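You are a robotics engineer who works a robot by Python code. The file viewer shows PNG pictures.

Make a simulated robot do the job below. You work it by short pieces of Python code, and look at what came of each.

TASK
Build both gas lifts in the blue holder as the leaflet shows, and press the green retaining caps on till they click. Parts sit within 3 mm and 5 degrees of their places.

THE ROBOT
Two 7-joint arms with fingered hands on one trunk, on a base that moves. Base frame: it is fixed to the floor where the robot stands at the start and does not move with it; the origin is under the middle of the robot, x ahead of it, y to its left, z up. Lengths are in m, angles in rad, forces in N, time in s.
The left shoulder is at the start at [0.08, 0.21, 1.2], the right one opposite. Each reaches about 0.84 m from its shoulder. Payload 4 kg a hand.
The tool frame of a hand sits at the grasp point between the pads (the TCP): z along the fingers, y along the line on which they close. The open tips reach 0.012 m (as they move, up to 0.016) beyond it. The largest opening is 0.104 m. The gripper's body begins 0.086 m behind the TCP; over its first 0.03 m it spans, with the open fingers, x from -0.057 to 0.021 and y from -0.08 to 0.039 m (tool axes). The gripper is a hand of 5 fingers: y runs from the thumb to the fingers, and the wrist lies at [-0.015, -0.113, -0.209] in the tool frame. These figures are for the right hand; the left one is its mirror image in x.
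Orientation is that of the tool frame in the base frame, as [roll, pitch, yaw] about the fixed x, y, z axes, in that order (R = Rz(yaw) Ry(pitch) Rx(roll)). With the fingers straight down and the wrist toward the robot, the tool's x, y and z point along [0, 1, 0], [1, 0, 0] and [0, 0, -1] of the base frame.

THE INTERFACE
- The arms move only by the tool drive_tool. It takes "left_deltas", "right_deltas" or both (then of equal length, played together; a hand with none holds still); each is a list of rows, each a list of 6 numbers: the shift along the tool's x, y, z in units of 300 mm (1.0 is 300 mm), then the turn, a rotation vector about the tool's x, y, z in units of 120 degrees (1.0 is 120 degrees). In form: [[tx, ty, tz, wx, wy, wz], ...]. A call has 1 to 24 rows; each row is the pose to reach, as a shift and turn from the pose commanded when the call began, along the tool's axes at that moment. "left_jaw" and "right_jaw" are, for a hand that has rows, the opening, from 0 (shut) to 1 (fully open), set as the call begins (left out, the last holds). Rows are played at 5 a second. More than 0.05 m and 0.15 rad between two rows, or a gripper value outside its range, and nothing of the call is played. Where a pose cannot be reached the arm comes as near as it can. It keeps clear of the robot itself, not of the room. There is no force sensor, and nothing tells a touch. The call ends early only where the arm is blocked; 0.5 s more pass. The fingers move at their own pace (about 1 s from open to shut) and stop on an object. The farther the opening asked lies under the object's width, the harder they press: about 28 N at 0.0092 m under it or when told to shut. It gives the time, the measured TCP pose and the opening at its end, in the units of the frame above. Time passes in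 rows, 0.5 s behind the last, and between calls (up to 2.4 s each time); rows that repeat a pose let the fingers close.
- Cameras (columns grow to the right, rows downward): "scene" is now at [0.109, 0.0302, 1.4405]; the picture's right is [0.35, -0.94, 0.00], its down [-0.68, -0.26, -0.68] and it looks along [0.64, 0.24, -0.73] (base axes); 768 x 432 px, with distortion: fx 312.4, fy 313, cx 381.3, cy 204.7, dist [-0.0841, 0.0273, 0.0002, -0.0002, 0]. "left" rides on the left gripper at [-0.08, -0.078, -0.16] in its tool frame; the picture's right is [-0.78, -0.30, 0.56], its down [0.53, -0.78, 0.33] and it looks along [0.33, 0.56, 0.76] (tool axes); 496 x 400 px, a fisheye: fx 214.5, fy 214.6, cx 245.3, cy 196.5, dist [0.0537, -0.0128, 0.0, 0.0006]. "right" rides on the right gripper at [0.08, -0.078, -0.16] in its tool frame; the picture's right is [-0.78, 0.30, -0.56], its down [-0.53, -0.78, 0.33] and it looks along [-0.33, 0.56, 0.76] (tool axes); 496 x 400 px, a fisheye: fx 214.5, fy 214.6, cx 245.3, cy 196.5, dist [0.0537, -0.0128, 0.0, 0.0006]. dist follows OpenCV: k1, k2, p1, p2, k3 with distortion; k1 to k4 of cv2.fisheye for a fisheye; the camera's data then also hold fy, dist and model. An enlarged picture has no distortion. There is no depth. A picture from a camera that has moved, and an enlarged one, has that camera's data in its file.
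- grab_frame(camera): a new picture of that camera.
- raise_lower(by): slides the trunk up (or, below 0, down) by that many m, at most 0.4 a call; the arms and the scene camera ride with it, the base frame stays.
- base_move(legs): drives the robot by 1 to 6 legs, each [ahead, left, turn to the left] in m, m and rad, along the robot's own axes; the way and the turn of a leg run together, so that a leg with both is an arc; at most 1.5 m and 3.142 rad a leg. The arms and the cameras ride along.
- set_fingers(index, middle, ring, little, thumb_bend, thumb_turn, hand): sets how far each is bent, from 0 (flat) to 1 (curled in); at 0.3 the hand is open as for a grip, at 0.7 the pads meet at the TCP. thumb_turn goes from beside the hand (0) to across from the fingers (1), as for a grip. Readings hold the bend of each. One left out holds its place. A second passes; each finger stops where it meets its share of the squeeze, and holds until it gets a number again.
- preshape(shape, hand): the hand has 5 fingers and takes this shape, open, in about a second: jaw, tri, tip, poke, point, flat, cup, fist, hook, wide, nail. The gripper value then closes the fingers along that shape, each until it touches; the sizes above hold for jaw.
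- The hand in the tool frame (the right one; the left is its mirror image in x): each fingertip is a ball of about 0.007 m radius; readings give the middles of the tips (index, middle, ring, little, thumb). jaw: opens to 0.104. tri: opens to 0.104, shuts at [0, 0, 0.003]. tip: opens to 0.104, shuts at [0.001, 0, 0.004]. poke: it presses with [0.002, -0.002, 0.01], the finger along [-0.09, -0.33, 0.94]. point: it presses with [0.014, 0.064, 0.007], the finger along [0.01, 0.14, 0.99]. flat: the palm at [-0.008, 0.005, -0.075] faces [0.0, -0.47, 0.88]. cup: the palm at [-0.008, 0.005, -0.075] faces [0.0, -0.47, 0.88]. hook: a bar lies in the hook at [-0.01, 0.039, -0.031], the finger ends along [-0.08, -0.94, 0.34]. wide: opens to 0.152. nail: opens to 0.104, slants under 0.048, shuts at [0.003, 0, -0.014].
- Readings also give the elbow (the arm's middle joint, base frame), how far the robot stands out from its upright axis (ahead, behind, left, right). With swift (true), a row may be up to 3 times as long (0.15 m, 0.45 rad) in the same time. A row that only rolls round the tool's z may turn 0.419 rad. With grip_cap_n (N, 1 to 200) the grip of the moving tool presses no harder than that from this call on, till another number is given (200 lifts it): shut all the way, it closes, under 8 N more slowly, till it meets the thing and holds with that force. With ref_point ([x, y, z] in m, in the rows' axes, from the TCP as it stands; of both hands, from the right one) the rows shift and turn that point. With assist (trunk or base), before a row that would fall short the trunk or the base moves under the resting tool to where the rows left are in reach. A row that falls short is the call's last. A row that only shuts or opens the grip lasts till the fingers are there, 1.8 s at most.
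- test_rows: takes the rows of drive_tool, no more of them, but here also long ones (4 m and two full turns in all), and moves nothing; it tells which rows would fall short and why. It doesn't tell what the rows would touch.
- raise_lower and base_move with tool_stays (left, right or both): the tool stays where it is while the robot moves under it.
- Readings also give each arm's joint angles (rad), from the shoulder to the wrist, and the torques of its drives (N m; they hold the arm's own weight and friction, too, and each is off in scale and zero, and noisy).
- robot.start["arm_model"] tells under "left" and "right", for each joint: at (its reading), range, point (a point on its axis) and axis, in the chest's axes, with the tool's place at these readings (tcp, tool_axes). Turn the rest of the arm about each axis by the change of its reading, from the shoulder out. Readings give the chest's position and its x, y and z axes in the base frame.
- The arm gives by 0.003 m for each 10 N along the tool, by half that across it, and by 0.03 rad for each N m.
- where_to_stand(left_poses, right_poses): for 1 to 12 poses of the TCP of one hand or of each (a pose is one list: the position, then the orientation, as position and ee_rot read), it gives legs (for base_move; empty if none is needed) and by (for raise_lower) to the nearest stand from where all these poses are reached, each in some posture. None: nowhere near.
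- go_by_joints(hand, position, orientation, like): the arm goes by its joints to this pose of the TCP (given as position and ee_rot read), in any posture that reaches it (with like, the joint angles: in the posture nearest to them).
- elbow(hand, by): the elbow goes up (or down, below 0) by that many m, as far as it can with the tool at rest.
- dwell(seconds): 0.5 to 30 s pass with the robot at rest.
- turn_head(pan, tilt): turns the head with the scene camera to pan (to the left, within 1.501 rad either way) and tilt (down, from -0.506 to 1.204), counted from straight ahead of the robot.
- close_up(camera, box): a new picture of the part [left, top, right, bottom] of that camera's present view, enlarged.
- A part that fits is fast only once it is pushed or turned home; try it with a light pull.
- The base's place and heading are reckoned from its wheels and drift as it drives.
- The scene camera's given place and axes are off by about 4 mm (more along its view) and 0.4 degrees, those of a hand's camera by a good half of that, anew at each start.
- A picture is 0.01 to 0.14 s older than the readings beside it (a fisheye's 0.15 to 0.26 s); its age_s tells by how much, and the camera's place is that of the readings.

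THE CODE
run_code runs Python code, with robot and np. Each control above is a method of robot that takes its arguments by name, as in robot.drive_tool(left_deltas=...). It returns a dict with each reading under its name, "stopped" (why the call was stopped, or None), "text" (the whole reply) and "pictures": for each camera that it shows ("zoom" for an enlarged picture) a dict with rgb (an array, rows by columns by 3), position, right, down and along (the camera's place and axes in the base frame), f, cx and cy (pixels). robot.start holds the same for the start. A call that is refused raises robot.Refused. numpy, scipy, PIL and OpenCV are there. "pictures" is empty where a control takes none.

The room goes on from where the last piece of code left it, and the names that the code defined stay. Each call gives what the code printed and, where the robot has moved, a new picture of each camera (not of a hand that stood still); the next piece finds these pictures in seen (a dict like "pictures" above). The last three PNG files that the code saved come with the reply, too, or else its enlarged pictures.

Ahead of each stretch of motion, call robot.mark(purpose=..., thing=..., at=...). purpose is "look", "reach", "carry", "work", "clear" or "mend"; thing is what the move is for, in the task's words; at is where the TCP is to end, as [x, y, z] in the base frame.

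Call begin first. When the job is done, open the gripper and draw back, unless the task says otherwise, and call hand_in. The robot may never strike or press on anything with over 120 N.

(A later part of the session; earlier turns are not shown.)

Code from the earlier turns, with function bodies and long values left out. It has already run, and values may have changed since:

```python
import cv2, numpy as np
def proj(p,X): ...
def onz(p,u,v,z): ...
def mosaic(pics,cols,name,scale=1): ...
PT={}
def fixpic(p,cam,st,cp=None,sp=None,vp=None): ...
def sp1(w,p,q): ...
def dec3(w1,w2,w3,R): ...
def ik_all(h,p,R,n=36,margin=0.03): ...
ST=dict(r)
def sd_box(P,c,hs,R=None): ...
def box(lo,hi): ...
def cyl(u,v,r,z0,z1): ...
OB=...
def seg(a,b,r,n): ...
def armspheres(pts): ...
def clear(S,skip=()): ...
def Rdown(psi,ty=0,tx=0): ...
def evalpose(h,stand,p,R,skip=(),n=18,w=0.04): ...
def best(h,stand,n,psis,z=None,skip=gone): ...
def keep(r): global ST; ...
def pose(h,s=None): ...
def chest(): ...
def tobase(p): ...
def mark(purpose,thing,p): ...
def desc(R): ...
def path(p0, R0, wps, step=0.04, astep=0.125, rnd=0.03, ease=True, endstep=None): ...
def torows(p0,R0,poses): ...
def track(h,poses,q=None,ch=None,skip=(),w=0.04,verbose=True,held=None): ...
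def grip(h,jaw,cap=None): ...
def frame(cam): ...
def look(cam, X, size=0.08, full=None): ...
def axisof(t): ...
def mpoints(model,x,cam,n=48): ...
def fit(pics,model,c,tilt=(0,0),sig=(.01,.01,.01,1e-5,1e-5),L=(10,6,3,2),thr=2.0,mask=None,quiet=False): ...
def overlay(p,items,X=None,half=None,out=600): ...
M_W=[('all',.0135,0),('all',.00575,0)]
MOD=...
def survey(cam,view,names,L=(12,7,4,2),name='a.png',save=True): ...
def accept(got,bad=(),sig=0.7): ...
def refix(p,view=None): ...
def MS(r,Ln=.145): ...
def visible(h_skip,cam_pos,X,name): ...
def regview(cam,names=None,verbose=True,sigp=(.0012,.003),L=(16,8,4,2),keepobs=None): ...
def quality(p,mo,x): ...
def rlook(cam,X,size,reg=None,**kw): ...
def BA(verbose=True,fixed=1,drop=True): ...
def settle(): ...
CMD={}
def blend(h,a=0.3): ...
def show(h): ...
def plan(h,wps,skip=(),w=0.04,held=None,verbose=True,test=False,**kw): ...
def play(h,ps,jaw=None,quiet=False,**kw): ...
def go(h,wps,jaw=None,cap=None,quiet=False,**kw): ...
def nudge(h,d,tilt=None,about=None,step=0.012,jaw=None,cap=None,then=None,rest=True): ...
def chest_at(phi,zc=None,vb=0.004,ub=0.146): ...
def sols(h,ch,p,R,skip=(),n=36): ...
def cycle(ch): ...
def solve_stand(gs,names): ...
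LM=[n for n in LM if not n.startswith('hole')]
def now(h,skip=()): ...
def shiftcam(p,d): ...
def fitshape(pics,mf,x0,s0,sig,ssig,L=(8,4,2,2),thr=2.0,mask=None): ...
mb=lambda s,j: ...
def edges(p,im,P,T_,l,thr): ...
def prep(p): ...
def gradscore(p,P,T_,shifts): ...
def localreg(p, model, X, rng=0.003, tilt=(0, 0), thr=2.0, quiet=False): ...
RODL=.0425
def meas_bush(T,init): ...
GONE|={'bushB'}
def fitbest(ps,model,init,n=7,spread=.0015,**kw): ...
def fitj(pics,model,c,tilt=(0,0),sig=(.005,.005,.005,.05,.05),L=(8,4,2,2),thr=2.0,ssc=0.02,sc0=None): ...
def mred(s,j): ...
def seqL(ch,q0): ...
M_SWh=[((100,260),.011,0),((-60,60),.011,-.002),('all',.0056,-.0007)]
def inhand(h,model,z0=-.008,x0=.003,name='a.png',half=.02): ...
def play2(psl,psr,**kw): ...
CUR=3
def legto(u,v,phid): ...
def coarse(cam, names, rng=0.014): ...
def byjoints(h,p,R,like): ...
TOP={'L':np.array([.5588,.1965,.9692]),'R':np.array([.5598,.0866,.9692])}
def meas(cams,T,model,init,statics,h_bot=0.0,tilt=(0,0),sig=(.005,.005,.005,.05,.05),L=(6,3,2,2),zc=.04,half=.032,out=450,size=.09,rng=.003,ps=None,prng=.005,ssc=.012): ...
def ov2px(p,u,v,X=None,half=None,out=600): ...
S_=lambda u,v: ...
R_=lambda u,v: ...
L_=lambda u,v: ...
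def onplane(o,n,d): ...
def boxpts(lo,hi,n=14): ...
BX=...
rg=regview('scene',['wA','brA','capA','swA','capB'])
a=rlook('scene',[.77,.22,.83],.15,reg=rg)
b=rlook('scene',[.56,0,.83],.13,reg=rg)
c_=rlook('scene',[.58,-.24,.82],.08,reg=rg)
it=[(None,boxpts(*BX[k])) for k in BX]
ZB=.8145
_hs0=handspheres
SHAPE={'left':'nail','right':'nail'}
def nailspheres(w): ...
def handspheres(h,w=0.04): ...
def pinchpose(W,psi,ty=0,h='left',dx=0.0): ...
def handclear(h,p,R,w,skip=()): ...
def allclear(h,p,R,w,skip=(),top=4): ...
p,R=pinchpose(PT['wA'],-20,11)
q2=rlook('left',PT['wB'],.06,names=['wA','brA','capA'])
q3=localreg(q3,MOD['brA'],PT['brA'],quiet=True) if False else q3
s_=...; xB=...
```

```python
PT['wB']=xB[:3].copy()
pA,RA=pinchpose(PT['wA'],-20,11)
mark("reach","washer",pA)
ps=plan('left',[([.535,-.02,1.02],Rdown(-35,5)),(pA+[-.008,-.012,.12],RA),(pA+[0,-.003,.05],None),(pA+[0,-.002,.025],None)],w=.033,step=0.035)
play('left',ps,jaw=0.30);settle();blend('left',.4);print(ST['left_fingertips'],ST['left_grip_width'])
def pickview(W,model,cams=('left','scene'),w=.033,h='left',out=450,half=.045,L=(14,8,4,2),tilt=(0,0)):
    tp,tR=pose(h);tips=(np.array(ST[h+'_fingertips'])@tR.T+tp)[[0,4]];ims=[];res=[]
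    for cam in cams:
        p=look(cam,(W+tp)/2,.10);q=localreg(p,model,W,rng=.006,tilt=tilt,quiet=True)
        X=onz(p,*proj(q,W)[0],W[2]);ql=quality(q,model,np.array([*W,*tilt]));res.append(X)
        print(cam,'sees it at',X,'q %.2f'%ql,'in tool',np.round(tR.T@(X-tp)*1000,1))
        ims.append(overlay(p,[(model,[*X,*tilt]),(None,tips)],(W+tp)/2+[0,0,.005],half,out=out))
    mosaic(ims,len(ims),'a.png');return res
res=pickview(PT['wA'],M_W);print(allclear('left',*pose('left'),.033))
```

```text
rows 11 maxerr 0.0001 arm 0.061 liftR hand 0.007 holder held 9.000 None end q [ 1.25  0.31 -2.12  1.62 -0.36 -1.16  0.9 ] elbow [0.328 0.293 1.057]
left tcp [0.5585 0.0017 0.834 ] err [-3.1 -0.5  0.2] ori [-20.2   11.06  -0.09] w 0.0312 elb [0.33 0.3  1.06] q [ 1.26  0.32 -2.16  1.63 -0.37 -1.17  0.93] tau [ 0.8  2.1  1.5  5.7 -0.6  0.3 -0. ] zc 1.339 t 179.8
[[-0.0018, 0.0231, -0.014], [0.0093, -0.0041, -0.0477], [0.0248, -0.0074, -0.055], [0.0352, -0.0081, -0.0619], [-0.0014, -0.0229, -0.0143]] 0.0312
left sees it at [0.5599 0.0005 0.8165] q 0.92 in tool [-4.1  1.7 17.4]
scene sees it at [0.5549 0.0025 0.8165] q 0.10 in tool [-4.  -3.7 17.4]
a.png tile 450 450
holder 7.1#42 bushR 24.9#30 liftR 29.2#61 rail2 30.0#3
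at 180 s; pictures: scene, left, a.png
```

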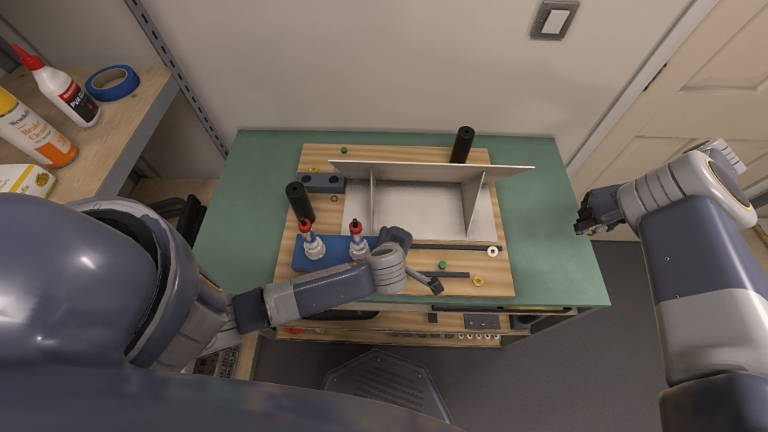

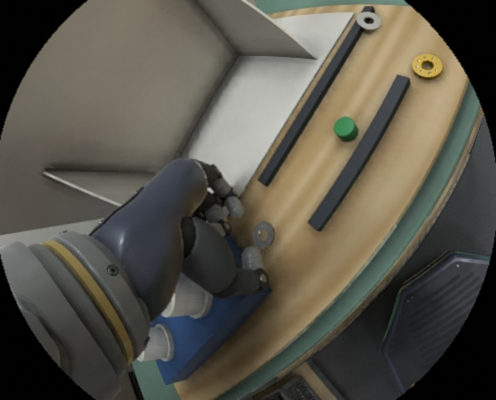

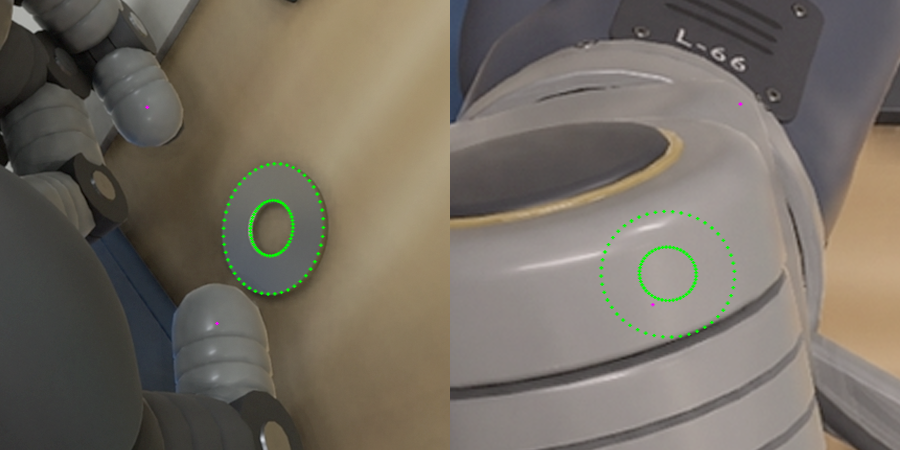

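```python
go('left',[(pA+[0,-.0005,.004],RA)],step=0.012);settle();show('left')
res=pickview(PT['wA'],M_W,cams=('left',),out=500,half=.04);print(allclear('left',*pose('left'),.032))
```

```text
left tcp [0.5621 0.0034 0.8114] err [ 0.5 -0.2 -1.4] ori [-20.2   11.06  -0.09] w 0.0312 elb [0.33 0.3  1.06] q [ 1.25  0.32 -2.16  1.55 -0.39 -1.1   0.97] tau [ 0.4  2.   1.2  5.4 -0.7  0.4 -0. ] zc 1.339 t 181.3
left tcp [0.5622 0.0034 0.8116] err [ 0.6 -0.3 -1.2] ori [-20.2   11.06  -0.09] w 0.0312 elb [0.33 0.3  1.06] q [ 1.25  0.32 -2.16  1.55 -0.39 -1.1   0.97] tau [ 0.6  1.9  1.4  5.3 -0.7  0.3  0. ] zc 1.339 t 181.8
left sees it at [0.5598 0.0016 0.8165] q 0.73 in tool [-1.6 -1.7 -5.3]
a.png tile 500 500
holder 3.8#22 foot 17.1#3 rail2 17.5#3 bushR 24.0#30
at 182 s; pictures: scene, left, a.png
```

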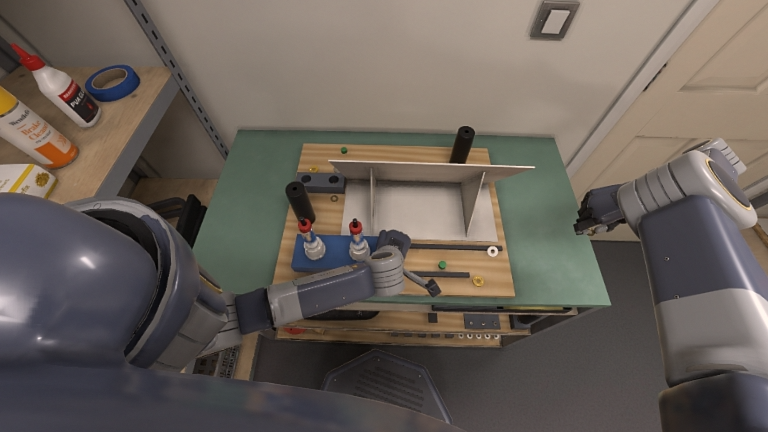

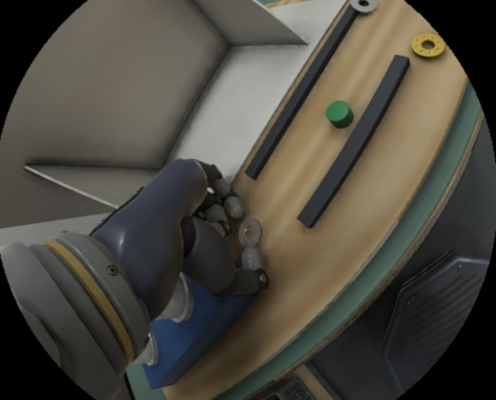

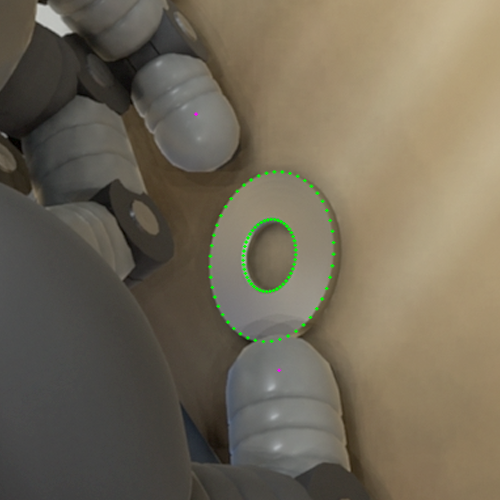

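```python
nudge('left',-0.0012*RA[:,1]+[0,0,-.0055],rest=False);print(ST['left_fingertips'])
mark("carry","washer",[*TOP['L'][:2],1.0])
def shut(h,cap=5,n=3):
    r=keep(robot.drive_tool(**{h+'_deltas':[[0.]*6]*n,h+'_jaw':0.0},grip_cap_n=cap));show(h);print(np.array(ST[h+'_fingertips'])[[0,4]].ravel())
shut('left')
p0_=look('left',PT['wA'],.07)
nudge('left',[0,-.002,.024],step=0.008);print(np.array(ST['left_fingertips'])[[0,4]].ravel())
M_Wh=[((100,260),.0135,0),((-60,60),.0135,-.002),('all',.0056,-.0007)]
xw,p1_=inhand('left',M_Wh,name=None)
mosaic([overlay(p0_,[],PT['wA'],.03,out=400),overlay(p1_,[(M_Wh,xw[:5])],xw[:3],.03,out=400)],2,'a.png')
```

```text
left tcp [0.5628 0.0036 0.8077] err [ 2.4 -0.5  0.4] ori [-20.24  10.89  -0.31] w 0.0313 elb [0.33 0.3  1.06] q [ 1.25  0.32 -2.16  1.54 -0.39 -1.09  0.98] tau [-0.2  1.4  0.6  3.7  0.2  0.3 -0. ] zc 1.341 t 182.5
[[-0.0022, 0.0234, -0.015], [0.0093, -0.0041, -0.0477], [0.0248, -0.0074, -0.055], [0.0352, -0.0081, -0.0619], [-0.0014, -0.0229, -0.0143]]
left tcp [0.5627 0.0043 0.8095] err [2.3 0.2 2.2] ori [-20.23  10.83  -0.54] w 0.0227 elb [0.33 0.3  1.06] q [ 1.25  0.32 -2.16  1.54 -0.39 -1.09  0.98] tau [-0.6  0.9 -0.3  2.4  0.7 -0.  -0.1] zc 1.340 t 183.6
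[-0.0018  0.0199 -0.0138 -0.0019 -0.0179 -0.0148]
left tcp [0.5608 0.0019 0.8301] err [ 0.3 -0.2 -1.2] ori [-20.31  10.94  -0.09] w 0.0213 elb [0.34 0.3  1.06] q [ 1.24  0.32 -2.14  1.62 -0.37 -1.16  0.94] tau [ 0.4  1.8  1.8  5.3 -0.6  0.3 -0. ] zc 1.340 t 185.4
[-0.0033  0.018  -0.0141 -0.0019 -0.0179 -0.0148]
in tool [-0.4 -1.1 -8.1] axis in tool [ 0.184  0.049 -0.982] score [2.77] w 0.0213
a.png tile 400 400
at 185 s; pictures: scene, left, a.png
```

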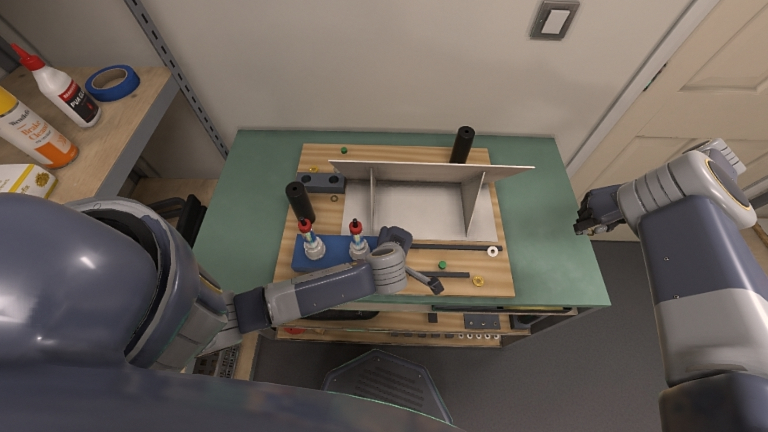

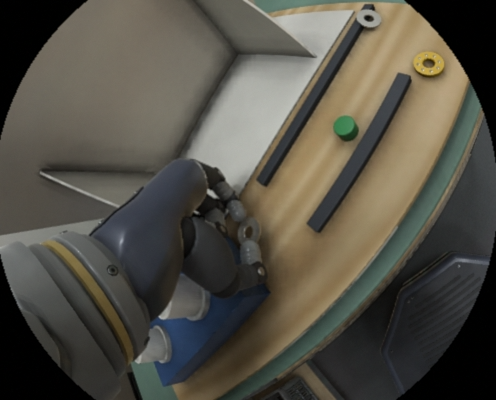

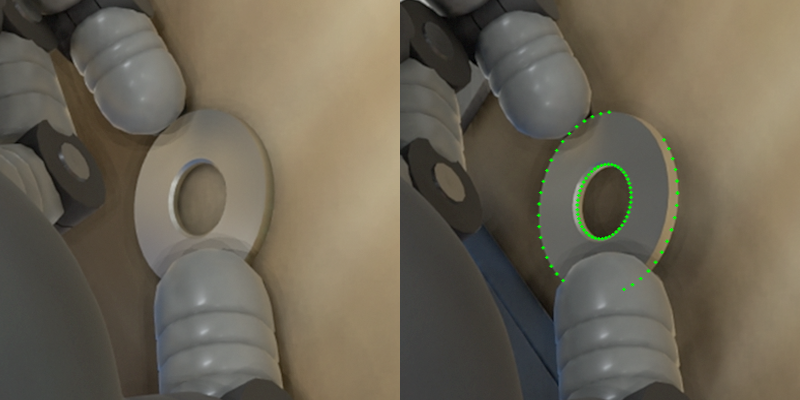

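```python
LM.remove('wA');T=TOP['L'];TIPZ=T[2]+RODL
def holdpose(X,psi,ty,off,tx=0):
    R=Rdown(psi,ty,tx);return np.array(X)-R@np.array(off),R
offW=np.array([-.002,-.0005,-.0078])
pH,RH=holdpose([T[0],T[1],TIPZ+.0105],-75,11,offW)
p=CMD['left'][0]
ps=plan('left',[(p+[-.008,-.012,.07],None),([.535,-.01,1.035],Rdown(-40,11)),([.55,.09,1.055],None),(pH+[0,-.005,.04],RH),(pH,None)],w=.022,step=0.035)
play('left',ps);settle();blend('left',.3)
s_hand=[((-80,80),.0139,0),('sil',.014,-.05,.014,-.004),('sil',.005,.021,.005,.03)]
s_far=[('sil',.014,-.03,.014,-.004),('sil',.013,.003,.013,.015),('near',.0139,0),('sil',.005,.021,.005,.039),('sil',.005,.022,.005,.04)]
M_Wh=[((100,260),.0135,0),((-60,60),.0135,-.0025),((-60,60),.0135,0),((-80,80),.0058,0),((100,260),.0056,-.0008)]
M_Wfar=[((-90,90),.0135,-.0025),((90,270),.0135,0)]
tp,tR=pose('left');c0=tp+tR@offW
xw,bot,pp=meas(['left','scene'],T,M_Wh,c0,[s_hand,s_hand],.0025,zc=.04,sig=(.005,.005,.005,.15,.15))
pf=localreg(look('right',T+[0,0,.04],.09),s_far,T,rng=.005)
mosaic([overlay(pf,[(s_far,[*T,0,0]),(M_Wfar,xw[:5])],T+[0,0,.04],.032,out=450)],1,'b.png')
```

```text
rows 17 maxerr 0.0001 arm 0.069 liftR hand 0.008 liftL held 9.000 None end q [ 1.87  0.25 -1.29  2.07  0.93 -1.8  -1.27] elbow [0.265 0.269 1.049]
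left tcp [0.5642 0.1985 1.0133] err [ 1.9  1.6 -1.6] ori [-74.81  11.06  -0.15] w 0.0 elb [0.27 0.27 1.05] q [ 1.87  0.24 -1.28  2.08  0.92 -1.81 -1.28] tau [0.1 3.3 1.2 4.  0.7 0.5 0.1] zc 1.339 t 189.3
local left [ 2.6 -0.2  1.7] q 0.68
local scene [0.3 0.6 0.3] q 0.73
ray gap [0.5 0.5] fit [0.5659 0.1985 1.0151] tilt [ 3.4 -2.3] scale [0.041 0.002] score [0.99 1.  ] | bottom - rod tip (mm) [6.94 2.1  0.88]
a.png tile 450 450
local right [ 1.5 -0.1  0.2] q 0.70
b.png tile 450 450
at 190 s; pictures: scene, left, a.png, b.png
```

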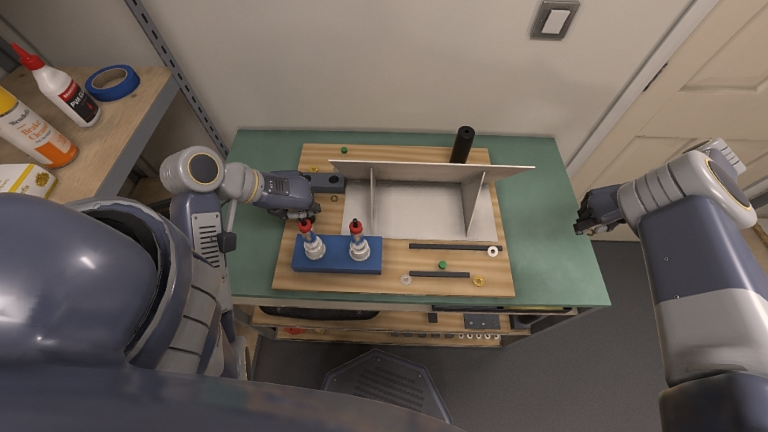

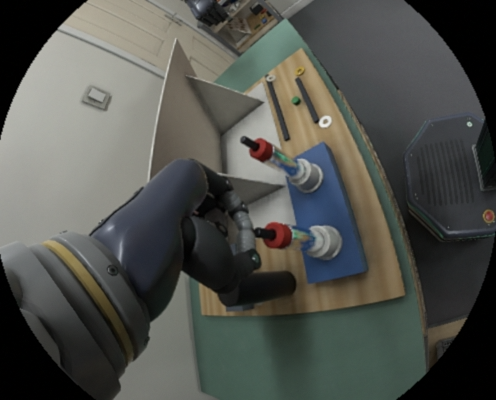

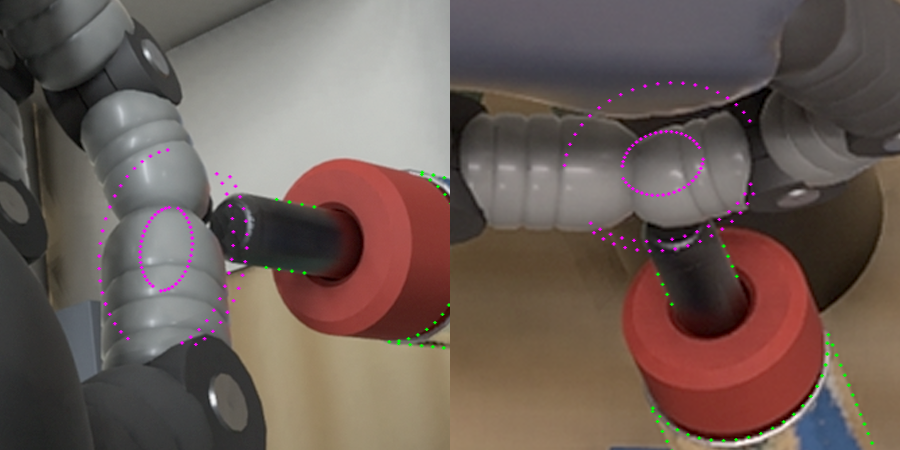

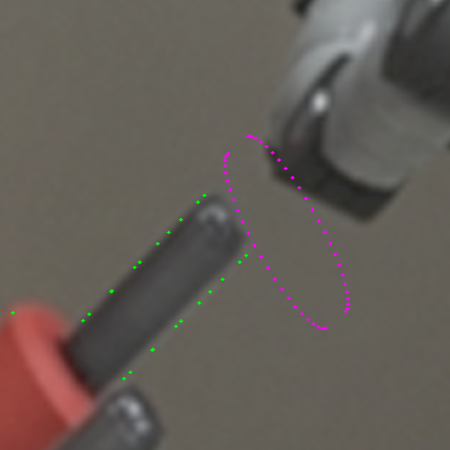

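```python
f,v=regview('scene',['brA','capA','swA','tubeB']);ff=fixpic(f,'scene',CUR,vp=v);g=onz(ff,406,279.5,.8168);print(g)
a=rlook('scene',g,.08,reg=(f,v));q=localreg(a,M_W,g,rng=.004,quiet=True);PT['wA2']=onz(a,*proj(q,g)[0],.8168);print(PT['wA2']);MOD['wA2']=M_W
b=look('right',PT['wA2'],.06)
xw,p1_=inhand('right',M_SWh,name=None)
mosaic([overlay(a,[(M_W,[*PT['wA2'],0,0])],PT['wA2'],.045,out=400),overlay(b,[],PT['wA2'],.03,out=400),overlay(p1_,[(M_SWh,xw[:5])],xw[:3],.02,out=400)],3,'a.png')
for psi in (-30,-45,-60,-75,-90,-105): print(psi,allclear('left',*pinchpose(PT['wA2'],psi),.033))
```

```text
scene reg [ 0.1 -0.1 -0.1  0.3  0.1  0.7] brA:0.2 capA:0.4 swA:0.7 tubeB:0.5
[ 0.5057 -0.0305  0.8168]
[ 0.5054 -0.0304  0.8168]
in tool [  2.6  -1.4 -11.4] axis in tool [-0.104  0.012 -0.995] score [2.43] w 0.0141
a.png tile 400 400
-30 rail1 -5.7#0 holder 19.2#30 rail2 39.3#7 bushR 49.2#60
-45 rail1 -5.7#0 holder 25.7#30 rail2 43.9#25 liftR 45.1#62
-60 rail1 -5.7#0 holder 23.6#46 liftR 29.7#65 rail2 44.3#25
-75 rail1 -3.4#1 liftR 5.5#65 holder 14.2#42 bushR 41.9#64
-90 liftR -16.0#65 rail1 2.0#3 holder 5.6#42 bushR 35.8#64
-105 liftR -26.0#65 holder 6.1#42 rail1 8.9#0 bushR 34.5#64
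at 190 s; pictures: a.png
```

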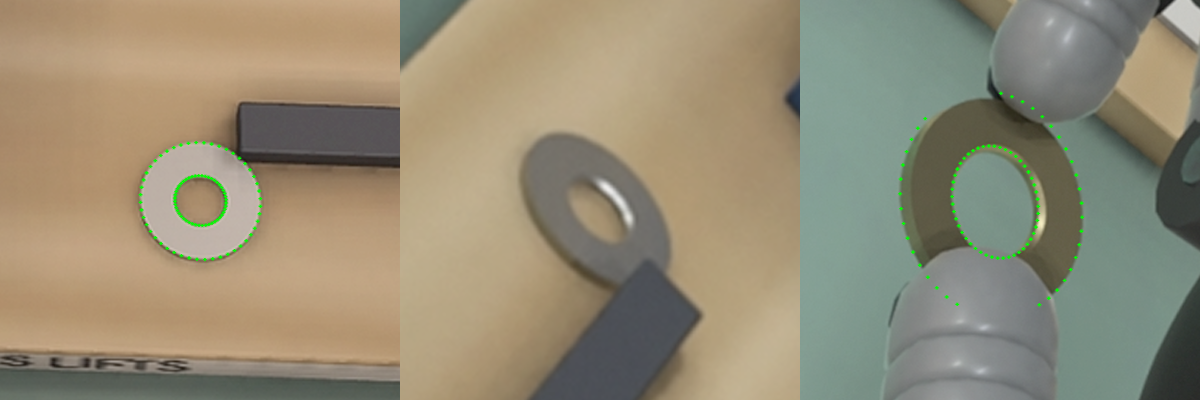

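```python
LM.append('wA2')
for psi in (5,10,15,20,30): print(psi,allclear('left',*pinchpose(PT['wA2'],psi),.033))
pA,RA=pinchpose(PT['wA2'],12)
ps=plan('left',[(CMD['left'][0]+[0,0,.035],None),([.52,.06,1.05],Rdown(-35,0)),(pA+[0,0,.15],Rdown(5)),(pA+[0,0,.06],RA),(pA+[0,0,.0],None)],w=.033,test=True)
```

```text
5 rail1 2.2#0 holder 8.6#33 rail2 36.2#7 bushR 42.8#59
10 rail1 4.0#0 holder 7.6#33 rail2 38.2#7 bushR 43.5#59
15 rail1 5.9#0 holder 7.3#33 rail2 40.7#7 bushR 44.7#59
20 rail1 7.7#0 holder 8.2#33 rail2 43.7#7 bushR 46.3#59
30 rail1 11.2#0 holder 13.1#25 bushR 50.5#59 rail2 50.8#7
rows 18 maxerr 0.0001 arm 0.134 liftR hand 0.005 rail1 held 9.000 None end q [ 1.17 -0.83 -0.97  1.49 -1.33 -0.59  0.93] elbow [0.128 0.034 1.144]
every row is in reach
at 190 s; pictures: scene
```

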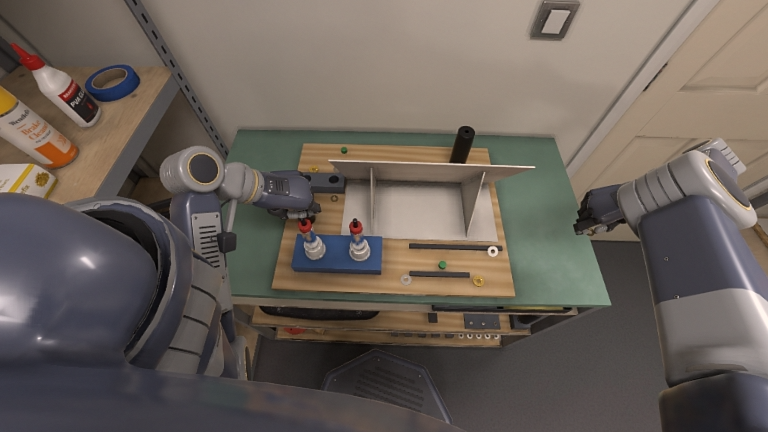

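```python
c,Rc=chest()
ps1=plan('left',[(CMD['left'][0]+[0,0,.04],None),([.52,.04,1.08],Rdown(-50,0)),([.515,-.02,1.08],Rdown(-30))],w=.033,test=True)
q1=track('left',ps1,verbose=False)[-1][4]
for dz in (0.0,.10):
    ch=(c-[0,0,dz],Rc);cur=(ps1[-1][0]-[0,0,dz],ps1[-1][1])
    pp=path(*cur,[(pA+[0,0,.08],RA),(pA,None)]);o=track('left',pp,q=q1,ch=ch,w=.033)
    for s in sols('left',ch,pA,RA,n=18):
        if s[1][5]<0 and s[1][1]>0 and s[1][2]<0: print('    %.3f %s'%s[0],np.round(s[1],2),np.round(s[2],2))
```

```text
rows 10 maxerr 0.0001 arm 0.095 liftL hand 0.027 liftL held 9.000 None end q [ 0.56  0.46 -1.25  2.29  0.12 -1.86  0.62] elbow [0.404 0.253 1.069]
every row is in reach
rows 10 maxerr 0.0001 arm 0.109 liftL hand 0.005 rail1 held 9.000 None end q [ 1.05  0.16 -2.08  1.49 -0.52 -1.41  1.62] elbow [0.314 0.252 1.045]
    0.126 liftR [ 0.87  0.23 -1.99  1.49 -0.44 -1.45  1.69] [0.34 0.26 1.05]
    0.092 liftL [ 0.58  0.45 -1.98  1.49 -0.2  -1.52  1.92] [0.41 0.26 1.07]
    0.059 liftL [ 0.39  0.66 -2.07  1.49  0.05 -1.54  2.15] [0.47 0.24 1.11]
    0.067 liftR [ 0.21  0.86 -2.19  1.49  0.29 -1.5   2.38] [0.52 0.2  1.15]
    0.079 liftR [ 0.02  1.04 -2.34  1.49  0.52 -1.41  2.6 ] [0.55 0.14 1.2 ]
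rows 10 maxerr 0.0001 arm 0.090 liftL hand 0.005 rail1 held 9.000 None end q [ 0.57 -0.17 -1.29  1.8  -0.76 -1.49  1.16] elbow [0.226 0.203 0.945]
    0.134 liftR [ 1.    0.11 -1.95  1.8  -0.54 -1.66  1.37] [0.3  0.24 0.94]
    0.105 liftL [ 0.64  0.37 -1.82  1.8  -0.29 -1.77  1.63] [0.38 0.26 0.96]
    0.034 liftL [ 0.48  0.63 -1.9   1.8  -0.01 -1.81  1.9 ] [0.46 0.25 1.  ]
    -0.008 liftL [ 0.34  0.89 -2.01  1.8   0.27 -1.77  2.18] [0.52 0.23 1.06]
    0.038 liftR [ 0.18  1.13 -2.14  1.8   0.53 -1.67  2.44] [0.56 0.19 1.12]
    0.066 liftR [ 0.01  1.34 -2.3   1.8   0.75 -1.51  2.65] [0.57 0.13 1.19]
at 190 s; pictures: scene
```

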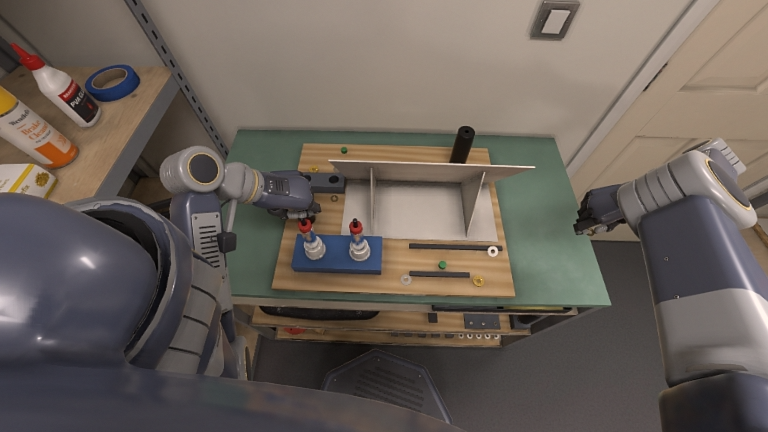

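```python
mark("mend","washer",pA)
ps=plan('left',[(CMD['left'][0]+[0,0,.04],None),([.52,.04,1.07],Rdown(-50,0)),([.512,-.025,1.05],Rdown(-30)),(pA+[0,0,.08],RA),(pA+[0,0,.02],None)],w=.033,test=True)
play('left',ps,jaw=0.30);settle();blend('left',.3);print(np.array(ST['left_fingertips'])[[0,4]].ravel())
res=pickview(PT['wA2'],M_W,cams=('left',),out=400,half=.045)
```

```text
rows 17 maxerr 0.0001 arm 0.135 liftR hand 0.017 rail1 held 9.000 None end q [ 1.12  0.15 -2.13  1.56 -0.52 -1.46  1.56] elbow [0.309 0.252 1.044]
every row is in reach
left tcp [ 0.5054 -0.0279  0.8286] err [0.4 0.5 0.3] ori [11.96  0.17 -0.26] w 0.03 elb [0.17 0.16 1.07] q [ 0.74 -0.39 -1.18  1.56 -0.97 -1.1   1.17] tau [ 0.  -1.6 -1.7  5.4 -0.6  0.4 -0.1] zc 1.340 t 194.5
[-0.002   0.0234 -0.013  -0.0021 -0.0234 -0.014 ]
left sees it at [ 0.503  -0.0333  0.8168] q 0.64 in tool [-4.9 -3.6 11.8]
a.png tile 400 400
at 195 s; pictures: scene, left, a.png
```

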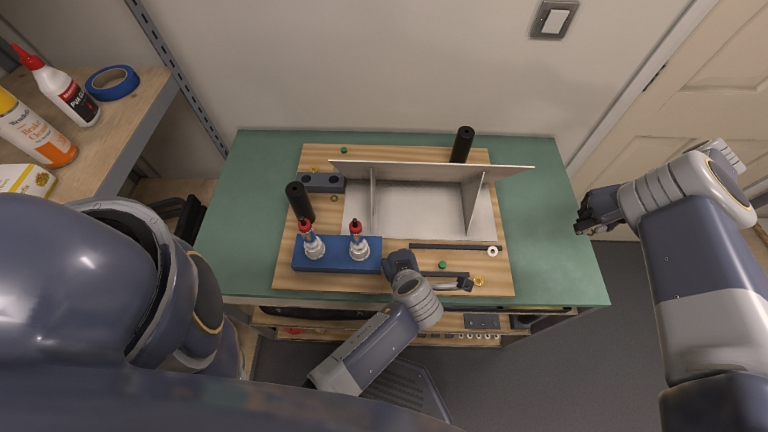

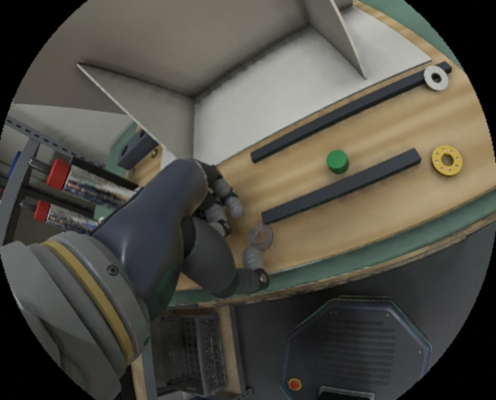

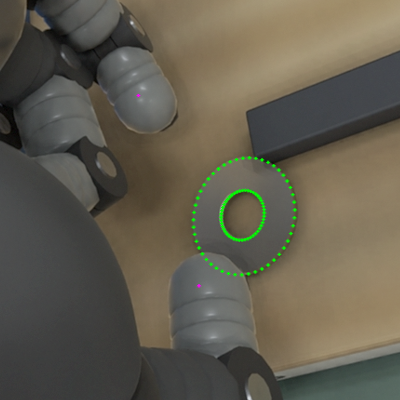

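```python
def findballs(h,p):
    tp,tR=pose(h);tips=(np.array(ST[h+'_fingertips'])@tR.T+tp)[[0,4]];out=[];pts=[];im=prep(p)
    for c,r,sg in zip(tips,(.0072,.0081),(-1,1)):
        v=c-p['position'];v/=np.linalg.norm(v);f=sg*tR[:,1]+0.25*tR[:,2];f-=v*(f@v);f/=np.linalg.norm(f);g=np.cross(v,f);E=np.stack([f,g])
        t=np.radians(np.linspace(-95,95,30))[:,None];P=c+r*(np.cos(t)*f+np.sin(t)*g);T_=-np.sin(t)*f+np.cos(t)*g
        gr=np.arange(-.003,.00301,.0002);G=np.stack(np.meshgrid(gr,gr),-1).reshape(-1,2);J=(proj(p,c+E*1e-3)-proj(p,c))/1e-3
        a=G[(gradscore(p,P,T_,G@J)-0.05*((G/.003)**2).sum(1)).argmax()];out.append(c+a@E);pts.append(P+a@E)
    return np.array(out),tips,np.concatenate(pts)
def pinchview(W,model,h='left',out=450,half=.04,tilt=(0,0),rng=.006,name='a.png'):
    tp,tR=pose(h);p=look(h,(W+tp)/2,.10);q=localreg(p,model,W,rng=rng,tilt=tilt,quiet=True);X=onz(p,*proj(q,W)[0],W[2])
    B,tips,pts=findballs(h,p);M=B.mean(0);d=X-M
    print('ball shifts',np.round((B-tips)@tR*1000,1).ravel(),'q %.2f'%quality(q,model,np.array([*W,*tilt])),'| part - ball middle, board axes',np.round(d*1000,1),'tool axes',np.round(tR.T@d*1000,1))
    mosaic([overlay(p,[(model,[*X,*tilt]),(None,pts)],(W+tp)/2+[0,0,.005],half,out=out)],1,name);return d,X
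d,X=pinchview(PT['wA2'],M_W)
regview('left',['brA','capA','wA2']);
```

```text
ball shifts [-0.4 -1.8  1.5 -0.7 -2.1  1.2] q 0.61 | part - ball middle, board axes [ -1.1  -2.5 -24. ] tool axes [-2.3 -1.7 24. ]
a.png tile 450 450
left reg [-1.  -0.9  3.   0.4 -1.5 -0.9] brA:0.1
at 195 s; pictures: a.png
```

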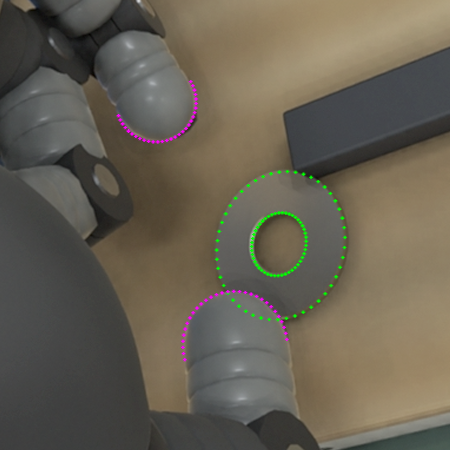

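```python
p,R=CMD['left']
go('left',[(p+[-.0008,-.002,-.012],None),([p[0]-.0008,p[1]-.002,.8065],None)],step=0.008,rnd=.002,quiet=True);settle();show('left');print(np.array(ST['left_fingertips'])[[0,4]].ravel())
d,X=pinchview(PT['wA2'],M_W)
```

```text
left tcp [ 0.5044 -0.0294  0.8081] err [0.1 0.9 1.6] ori [12.13  0.11 -0.32] w 0.0317 elb [0.17 0.16 1.06] q [ 0.74 -0.37 -1.19  1.49 -0.98 -1.06  1.23] tau [-0.1 -2.2 -1.4  4.2 -0.2  0.2 -0. ] zc 1.340 t 196.7
[-0.0021  0.0232 -0.0139 -0.0022 -0.0229 -0.0154]
ball shifts [ 1.5 -1.8  0.5  1.2 -2.8  0.5] q 0.75 | part - ball middle, board axes [ 0.   0.1 -5.4] tool axes [ 0.1 -0.   5.4]
a.png tile 450 450
at 197 s; pictures: scene, left, a.png
```

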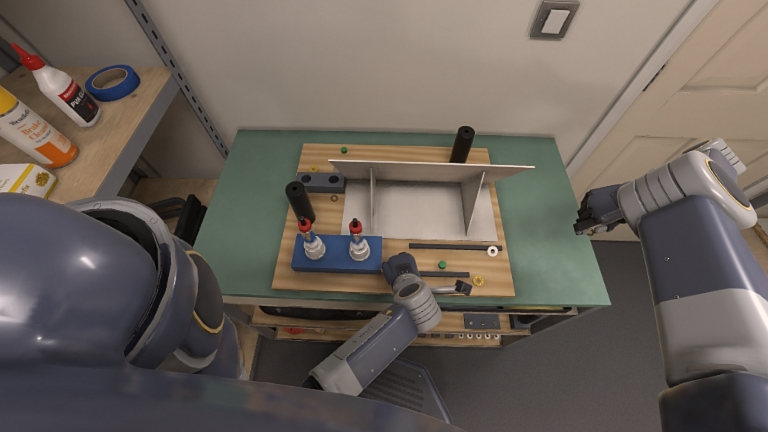

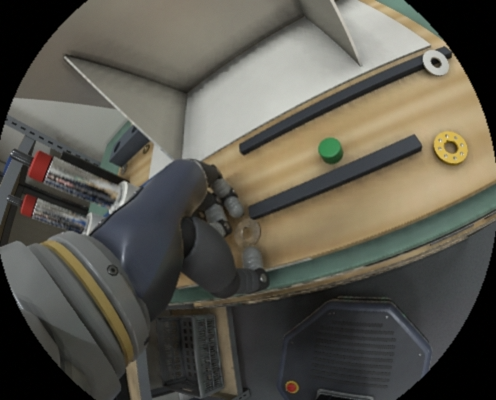

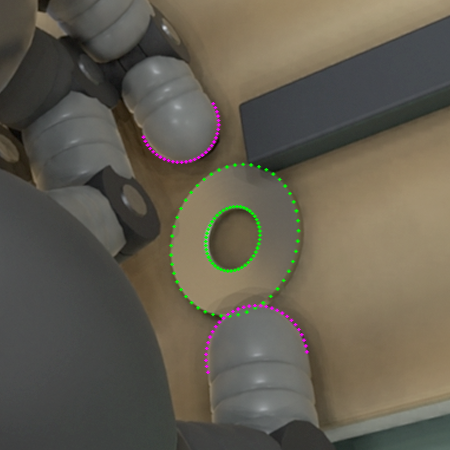

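```python
nudge('left',-0.0007*RA[:,1]+[0,0,-.0015],rest=False)
shut('left')
nudge('left',[0,0,.016],step=0.008);print(np.array(ST['left_fingertips'])[[0,4]].ravel())
xw,p1_=inhand('left',M_Wh,name=None);tp,tR=pose('left')
pr=look('right',xw[:3],.05)
mosaic([overlay(p1_,[],xw[:3],.022,out=450),overlay(pr,[],xw[:3],.035,out=450)],2,'a.png')
```

```text
left tcp [ 0.5049 -0.0307  0.8078] err [ 1.3 -0.3  2.8] ori [12.25 -0.   -0.55] w 0.0317 elb [0.17 0.16 1.06] q [ 0.74 -0.37 -1.19  1.48 -0.98 -1.06  1.24] tau [-0.3 -2.8 -1.9  3.3  0.2  0.4 -0.1] zc 1.340 t 197.2
left tcp [ 0.5047 -0.0301  0.8073] err [1.1 0.3 2.3] ori [12.13  0.06 -0.44] w 0.0212 elb [0.17 0.16 1.06] q [ 0.75 -0.37 -1.19  1.48 -0.98 -1.06  1.23] tau [ 0.2 -2.4 -1.2  3.9 -0.1  0.2 -0.1] zc 1.339 t 198.5
[-0.0028  0.0168 -0.0136 -0.0027 -0.0188 -0.0149]
left tcp [ 0.5051 -0.0306  0.8213] err [ 1.4 -0.1  0.3] ori [12.02  0.29 -0.21] w 0.0189 elb [0.17 0.17 1.07] q [ 0.74 -0.38 -1.2   1.53 -0.97 -1.09  1.19] tau [ 0.4 -1.8 -1.5  5.2 -0.6  0.4 -0. ] zc 1.339 t 200.1
[-0.0032  0.0169 -0.0134 -0.0027 -0.0188 -0.0149]
in tool [ 0.4 -1.3 -5.5] axis in tool [-0.03   0.002 -1.   ] score [2.66] w 0.0189
a.png tile 450 450
at 200 s; pictures: scene, left, a.png
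```

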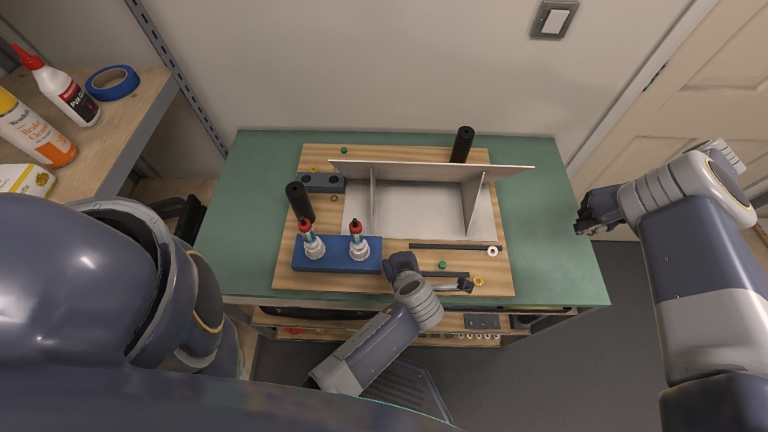

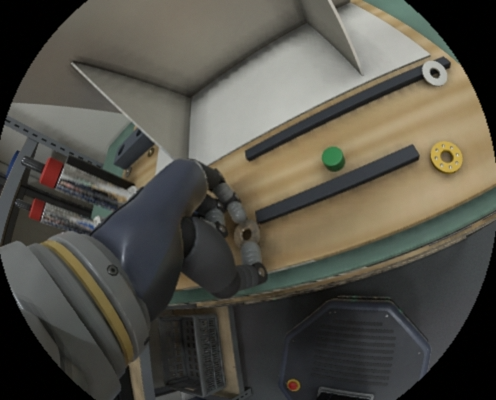

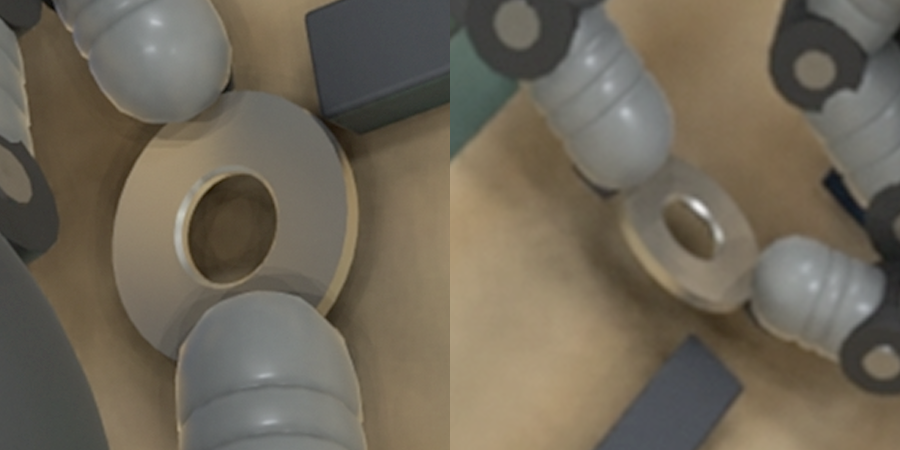

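```python
LM.remove('wA2');T=TOP['R']
offW=np.array([-.002,-.0005,-.0075])
pH,RH=holdpose([T[0],T[1],TIPZ+.0115],-70,0,offW);p=CMD['left'][0]
mark("carry","washer",pH-[0,0,.02])
ps=plan('left',[(p+[0,0,.05],None),([.515,-.03,.98],Rdown(-35)),([.53,.0,1.05],Rdown(-60)),(pH+[0,-.005,.035],RH),(pH,None)],w=.022,step=0.03,astep=0.1,test=True)
play('left',ps);settle();blend('left',.3)
tp,tR=pose('left');c0=tp+tR@offW
def farview(T,x,model,static=None,zc=.04,half=.03,name='b.png'):
    pf=localreg(look('right',T+[0,0,zc],.09),s_far if static is None else static,T,rng=.005)
    mosaic([overlay(pf,[(s_far if static is None else static,[*T,0,0]),(model,x[:5])],T+[0,0,zc],half,out=400)],1,name);return pf
xw,bot,pp=meas(['left','scene'],T,M_Wh,c0,[s_hand,s_hand],.0025,zc=.04,sig=(.005,.005,.005,.15,.15))
pf=farview(T,xw,M_Wfar)
```

```text
rows 20 maxerr 0.0001 arm 0.125 liftL hand 0.009 liftR held 9.000 None end q [ 0.9   0.15 -0.66  2.05  0.7  -1.8  -0.87] elbow [0.301 0.225 1.041]
every row is in reach
left tcp [0.5629 0.0873 1.0163] err [1.1 0.5 0.6] ori [-70.09  -0.34   0.26] w 0.0198 elb [0.3  0.23 1.04] q [ 0.9   0.15 -0.67  2.06  0.7  -1.81 -0.86] tau [0.2 4.8 0.5 4.7 0.7 0.5 0. ] zc 1.340 t 204.5
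local left [1.2 0.  0.6] q 0.73
local scene [0.9 0.4 0.5] q 0.80
ray gap [0.17 0.17] fit [0.5615 0.0891 1.0224] tilt [-5.1 -1. ] scale [-0.018 -0.015] score [2.47 2.25] | bottom - rod tip (mm) [1.96 2.52 8.19]
a.png tile 450 450
local right [ 1.3 -0.1  0.2] q 0.86
b.png tile 400 400
at 205 s; pictures: scene, left, a.png, b.png
```

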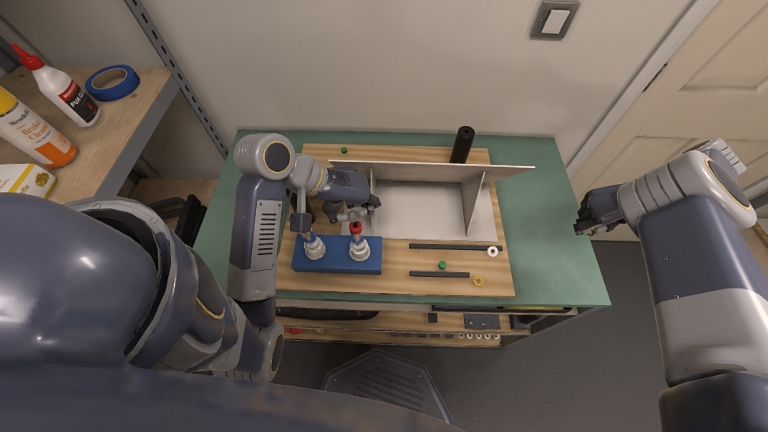

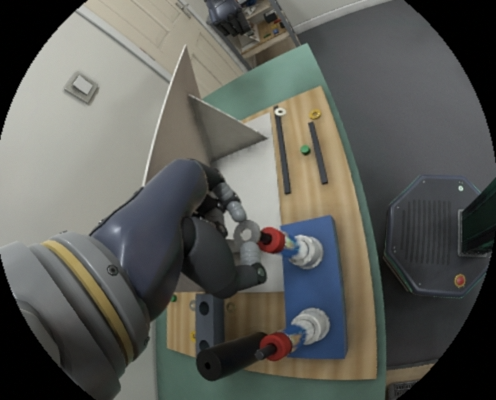

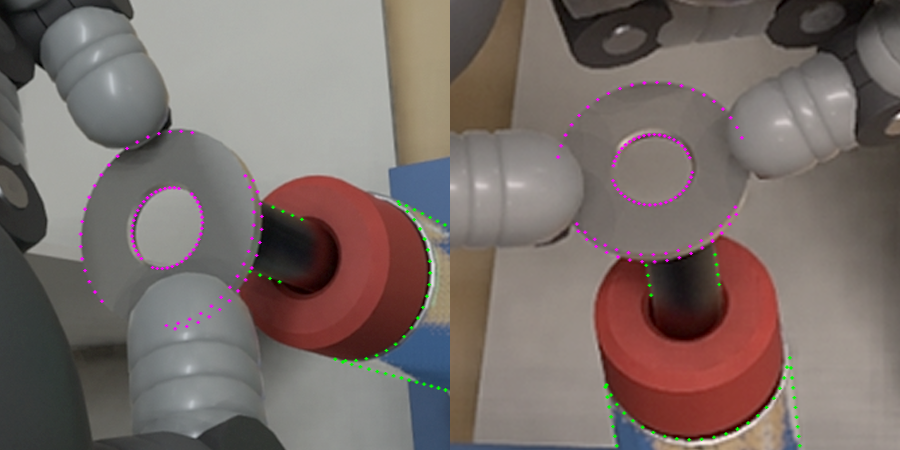

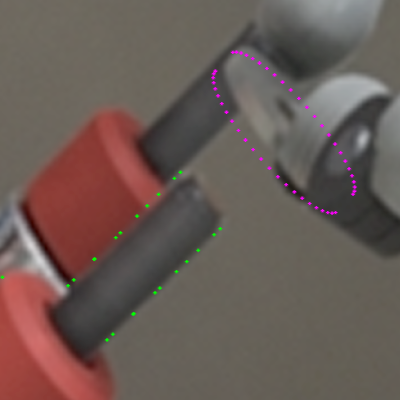

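```python
nudge('left',[-.0022,-.0024,-.006])
xw,bot,pp=meas(['left','scene'],T,M_Wh,xw[:3]+[-.0022,-.0024,-.006],[s_hand,s_hand],.0025,zc=.04,half=.026,sig=(.005,.005,.005,.15,.15),prng=.003)
pf=farview(T,xw,M_Wfar,half=.024)
```

```text
left tcp [0.5605 0.0858 1.0089] err [ 0.6  1.3 -1.1] ori [-70.09  -0.34   0.32] w 0.0198 elb [0.29 0.22 1.04] q [ 0.9   0.12 -0.67  2.05  0.68 -1.79 -0.88] tau [0.4 4.6 0.3 4.3 0.8 0.5 0. ] zc 1.340 t 206.0
local left [1.1 1.7 0.2] q 0.56
local scene [0.9 0.3 0.5] q 0.75
ray gap [0.05 0.05] fit [0.559  0.0865 1.0162] tilt [-3.6 -0.8] scale [-0.009 -0.007] score [2.39 2.41] | bottom - rod tip (mm) [-0.66 -0.1   1.99]
a.png tile 450 450
local right [ 1.1 -0.   0.2] q 0.86
b.png tile 400 400
at 206 s; pictures: scene, left, a.png, b.png
```

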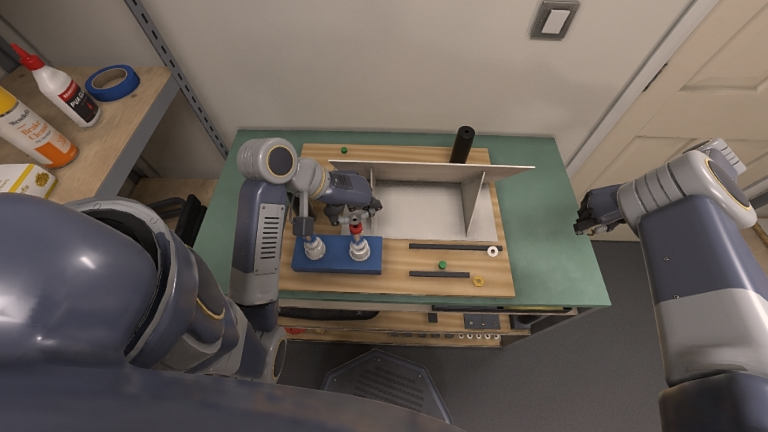

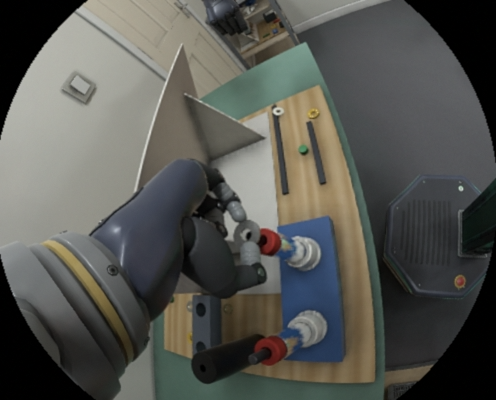

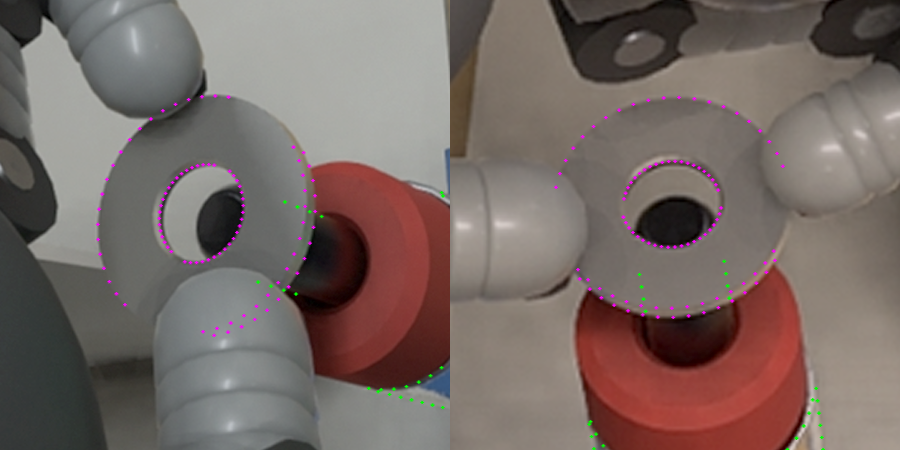

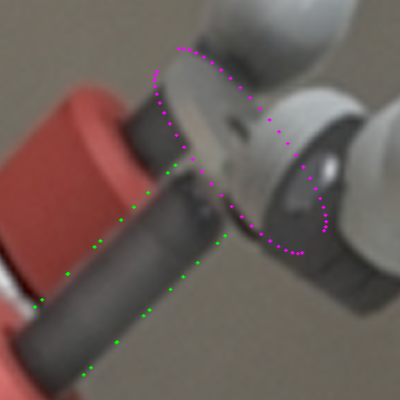

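```python
nudge('left',[0,0,-.009],step=0.004)
s_tip=[((110,250),.0036,RODL),('sil',.005,.021,.005,.028),('sil',.013,.004,.013,.015)]
xw,bot,pp=meas(['left','scene'],T,M_Wh,xw[:3]+[0,0,-.009],[s_tip,s_tip],.0025,zc=.035,half=.026,sig=(.005,.005,.005,.15,.15),prng=.003,out=400)
```

```text
left tcp [0.5607 0.0851 1.0009] err [ 0.8  0.6 -0.1] ori [-70.09  -0.23   0.32] w 0.0198 elb [0.29 0.22 1.04] q [ 0.91  0.1  -0.67  2.04  0.66 -1.77 -0.92] tau [ 0.3  4.  -0.   4.6  0.8  0.5  0. ] zc 1.340 t 207.6
local left [ 0.4  1.1 -0.1] q 0.74
local scene [0.1 0.  0.1] q 0.59
ray gap [0.08 0.08] fit [0.5601 0.0864 1.0088] tilt [-3.7 -0.1] scale [-0.011 -0.006] score [2.5  2.75] | bottom - rod tip (mm) [ 0.5  -0.22 -5.43]
a.png tile 400 400
at 208 s; pictures: scene, left, a.png
```

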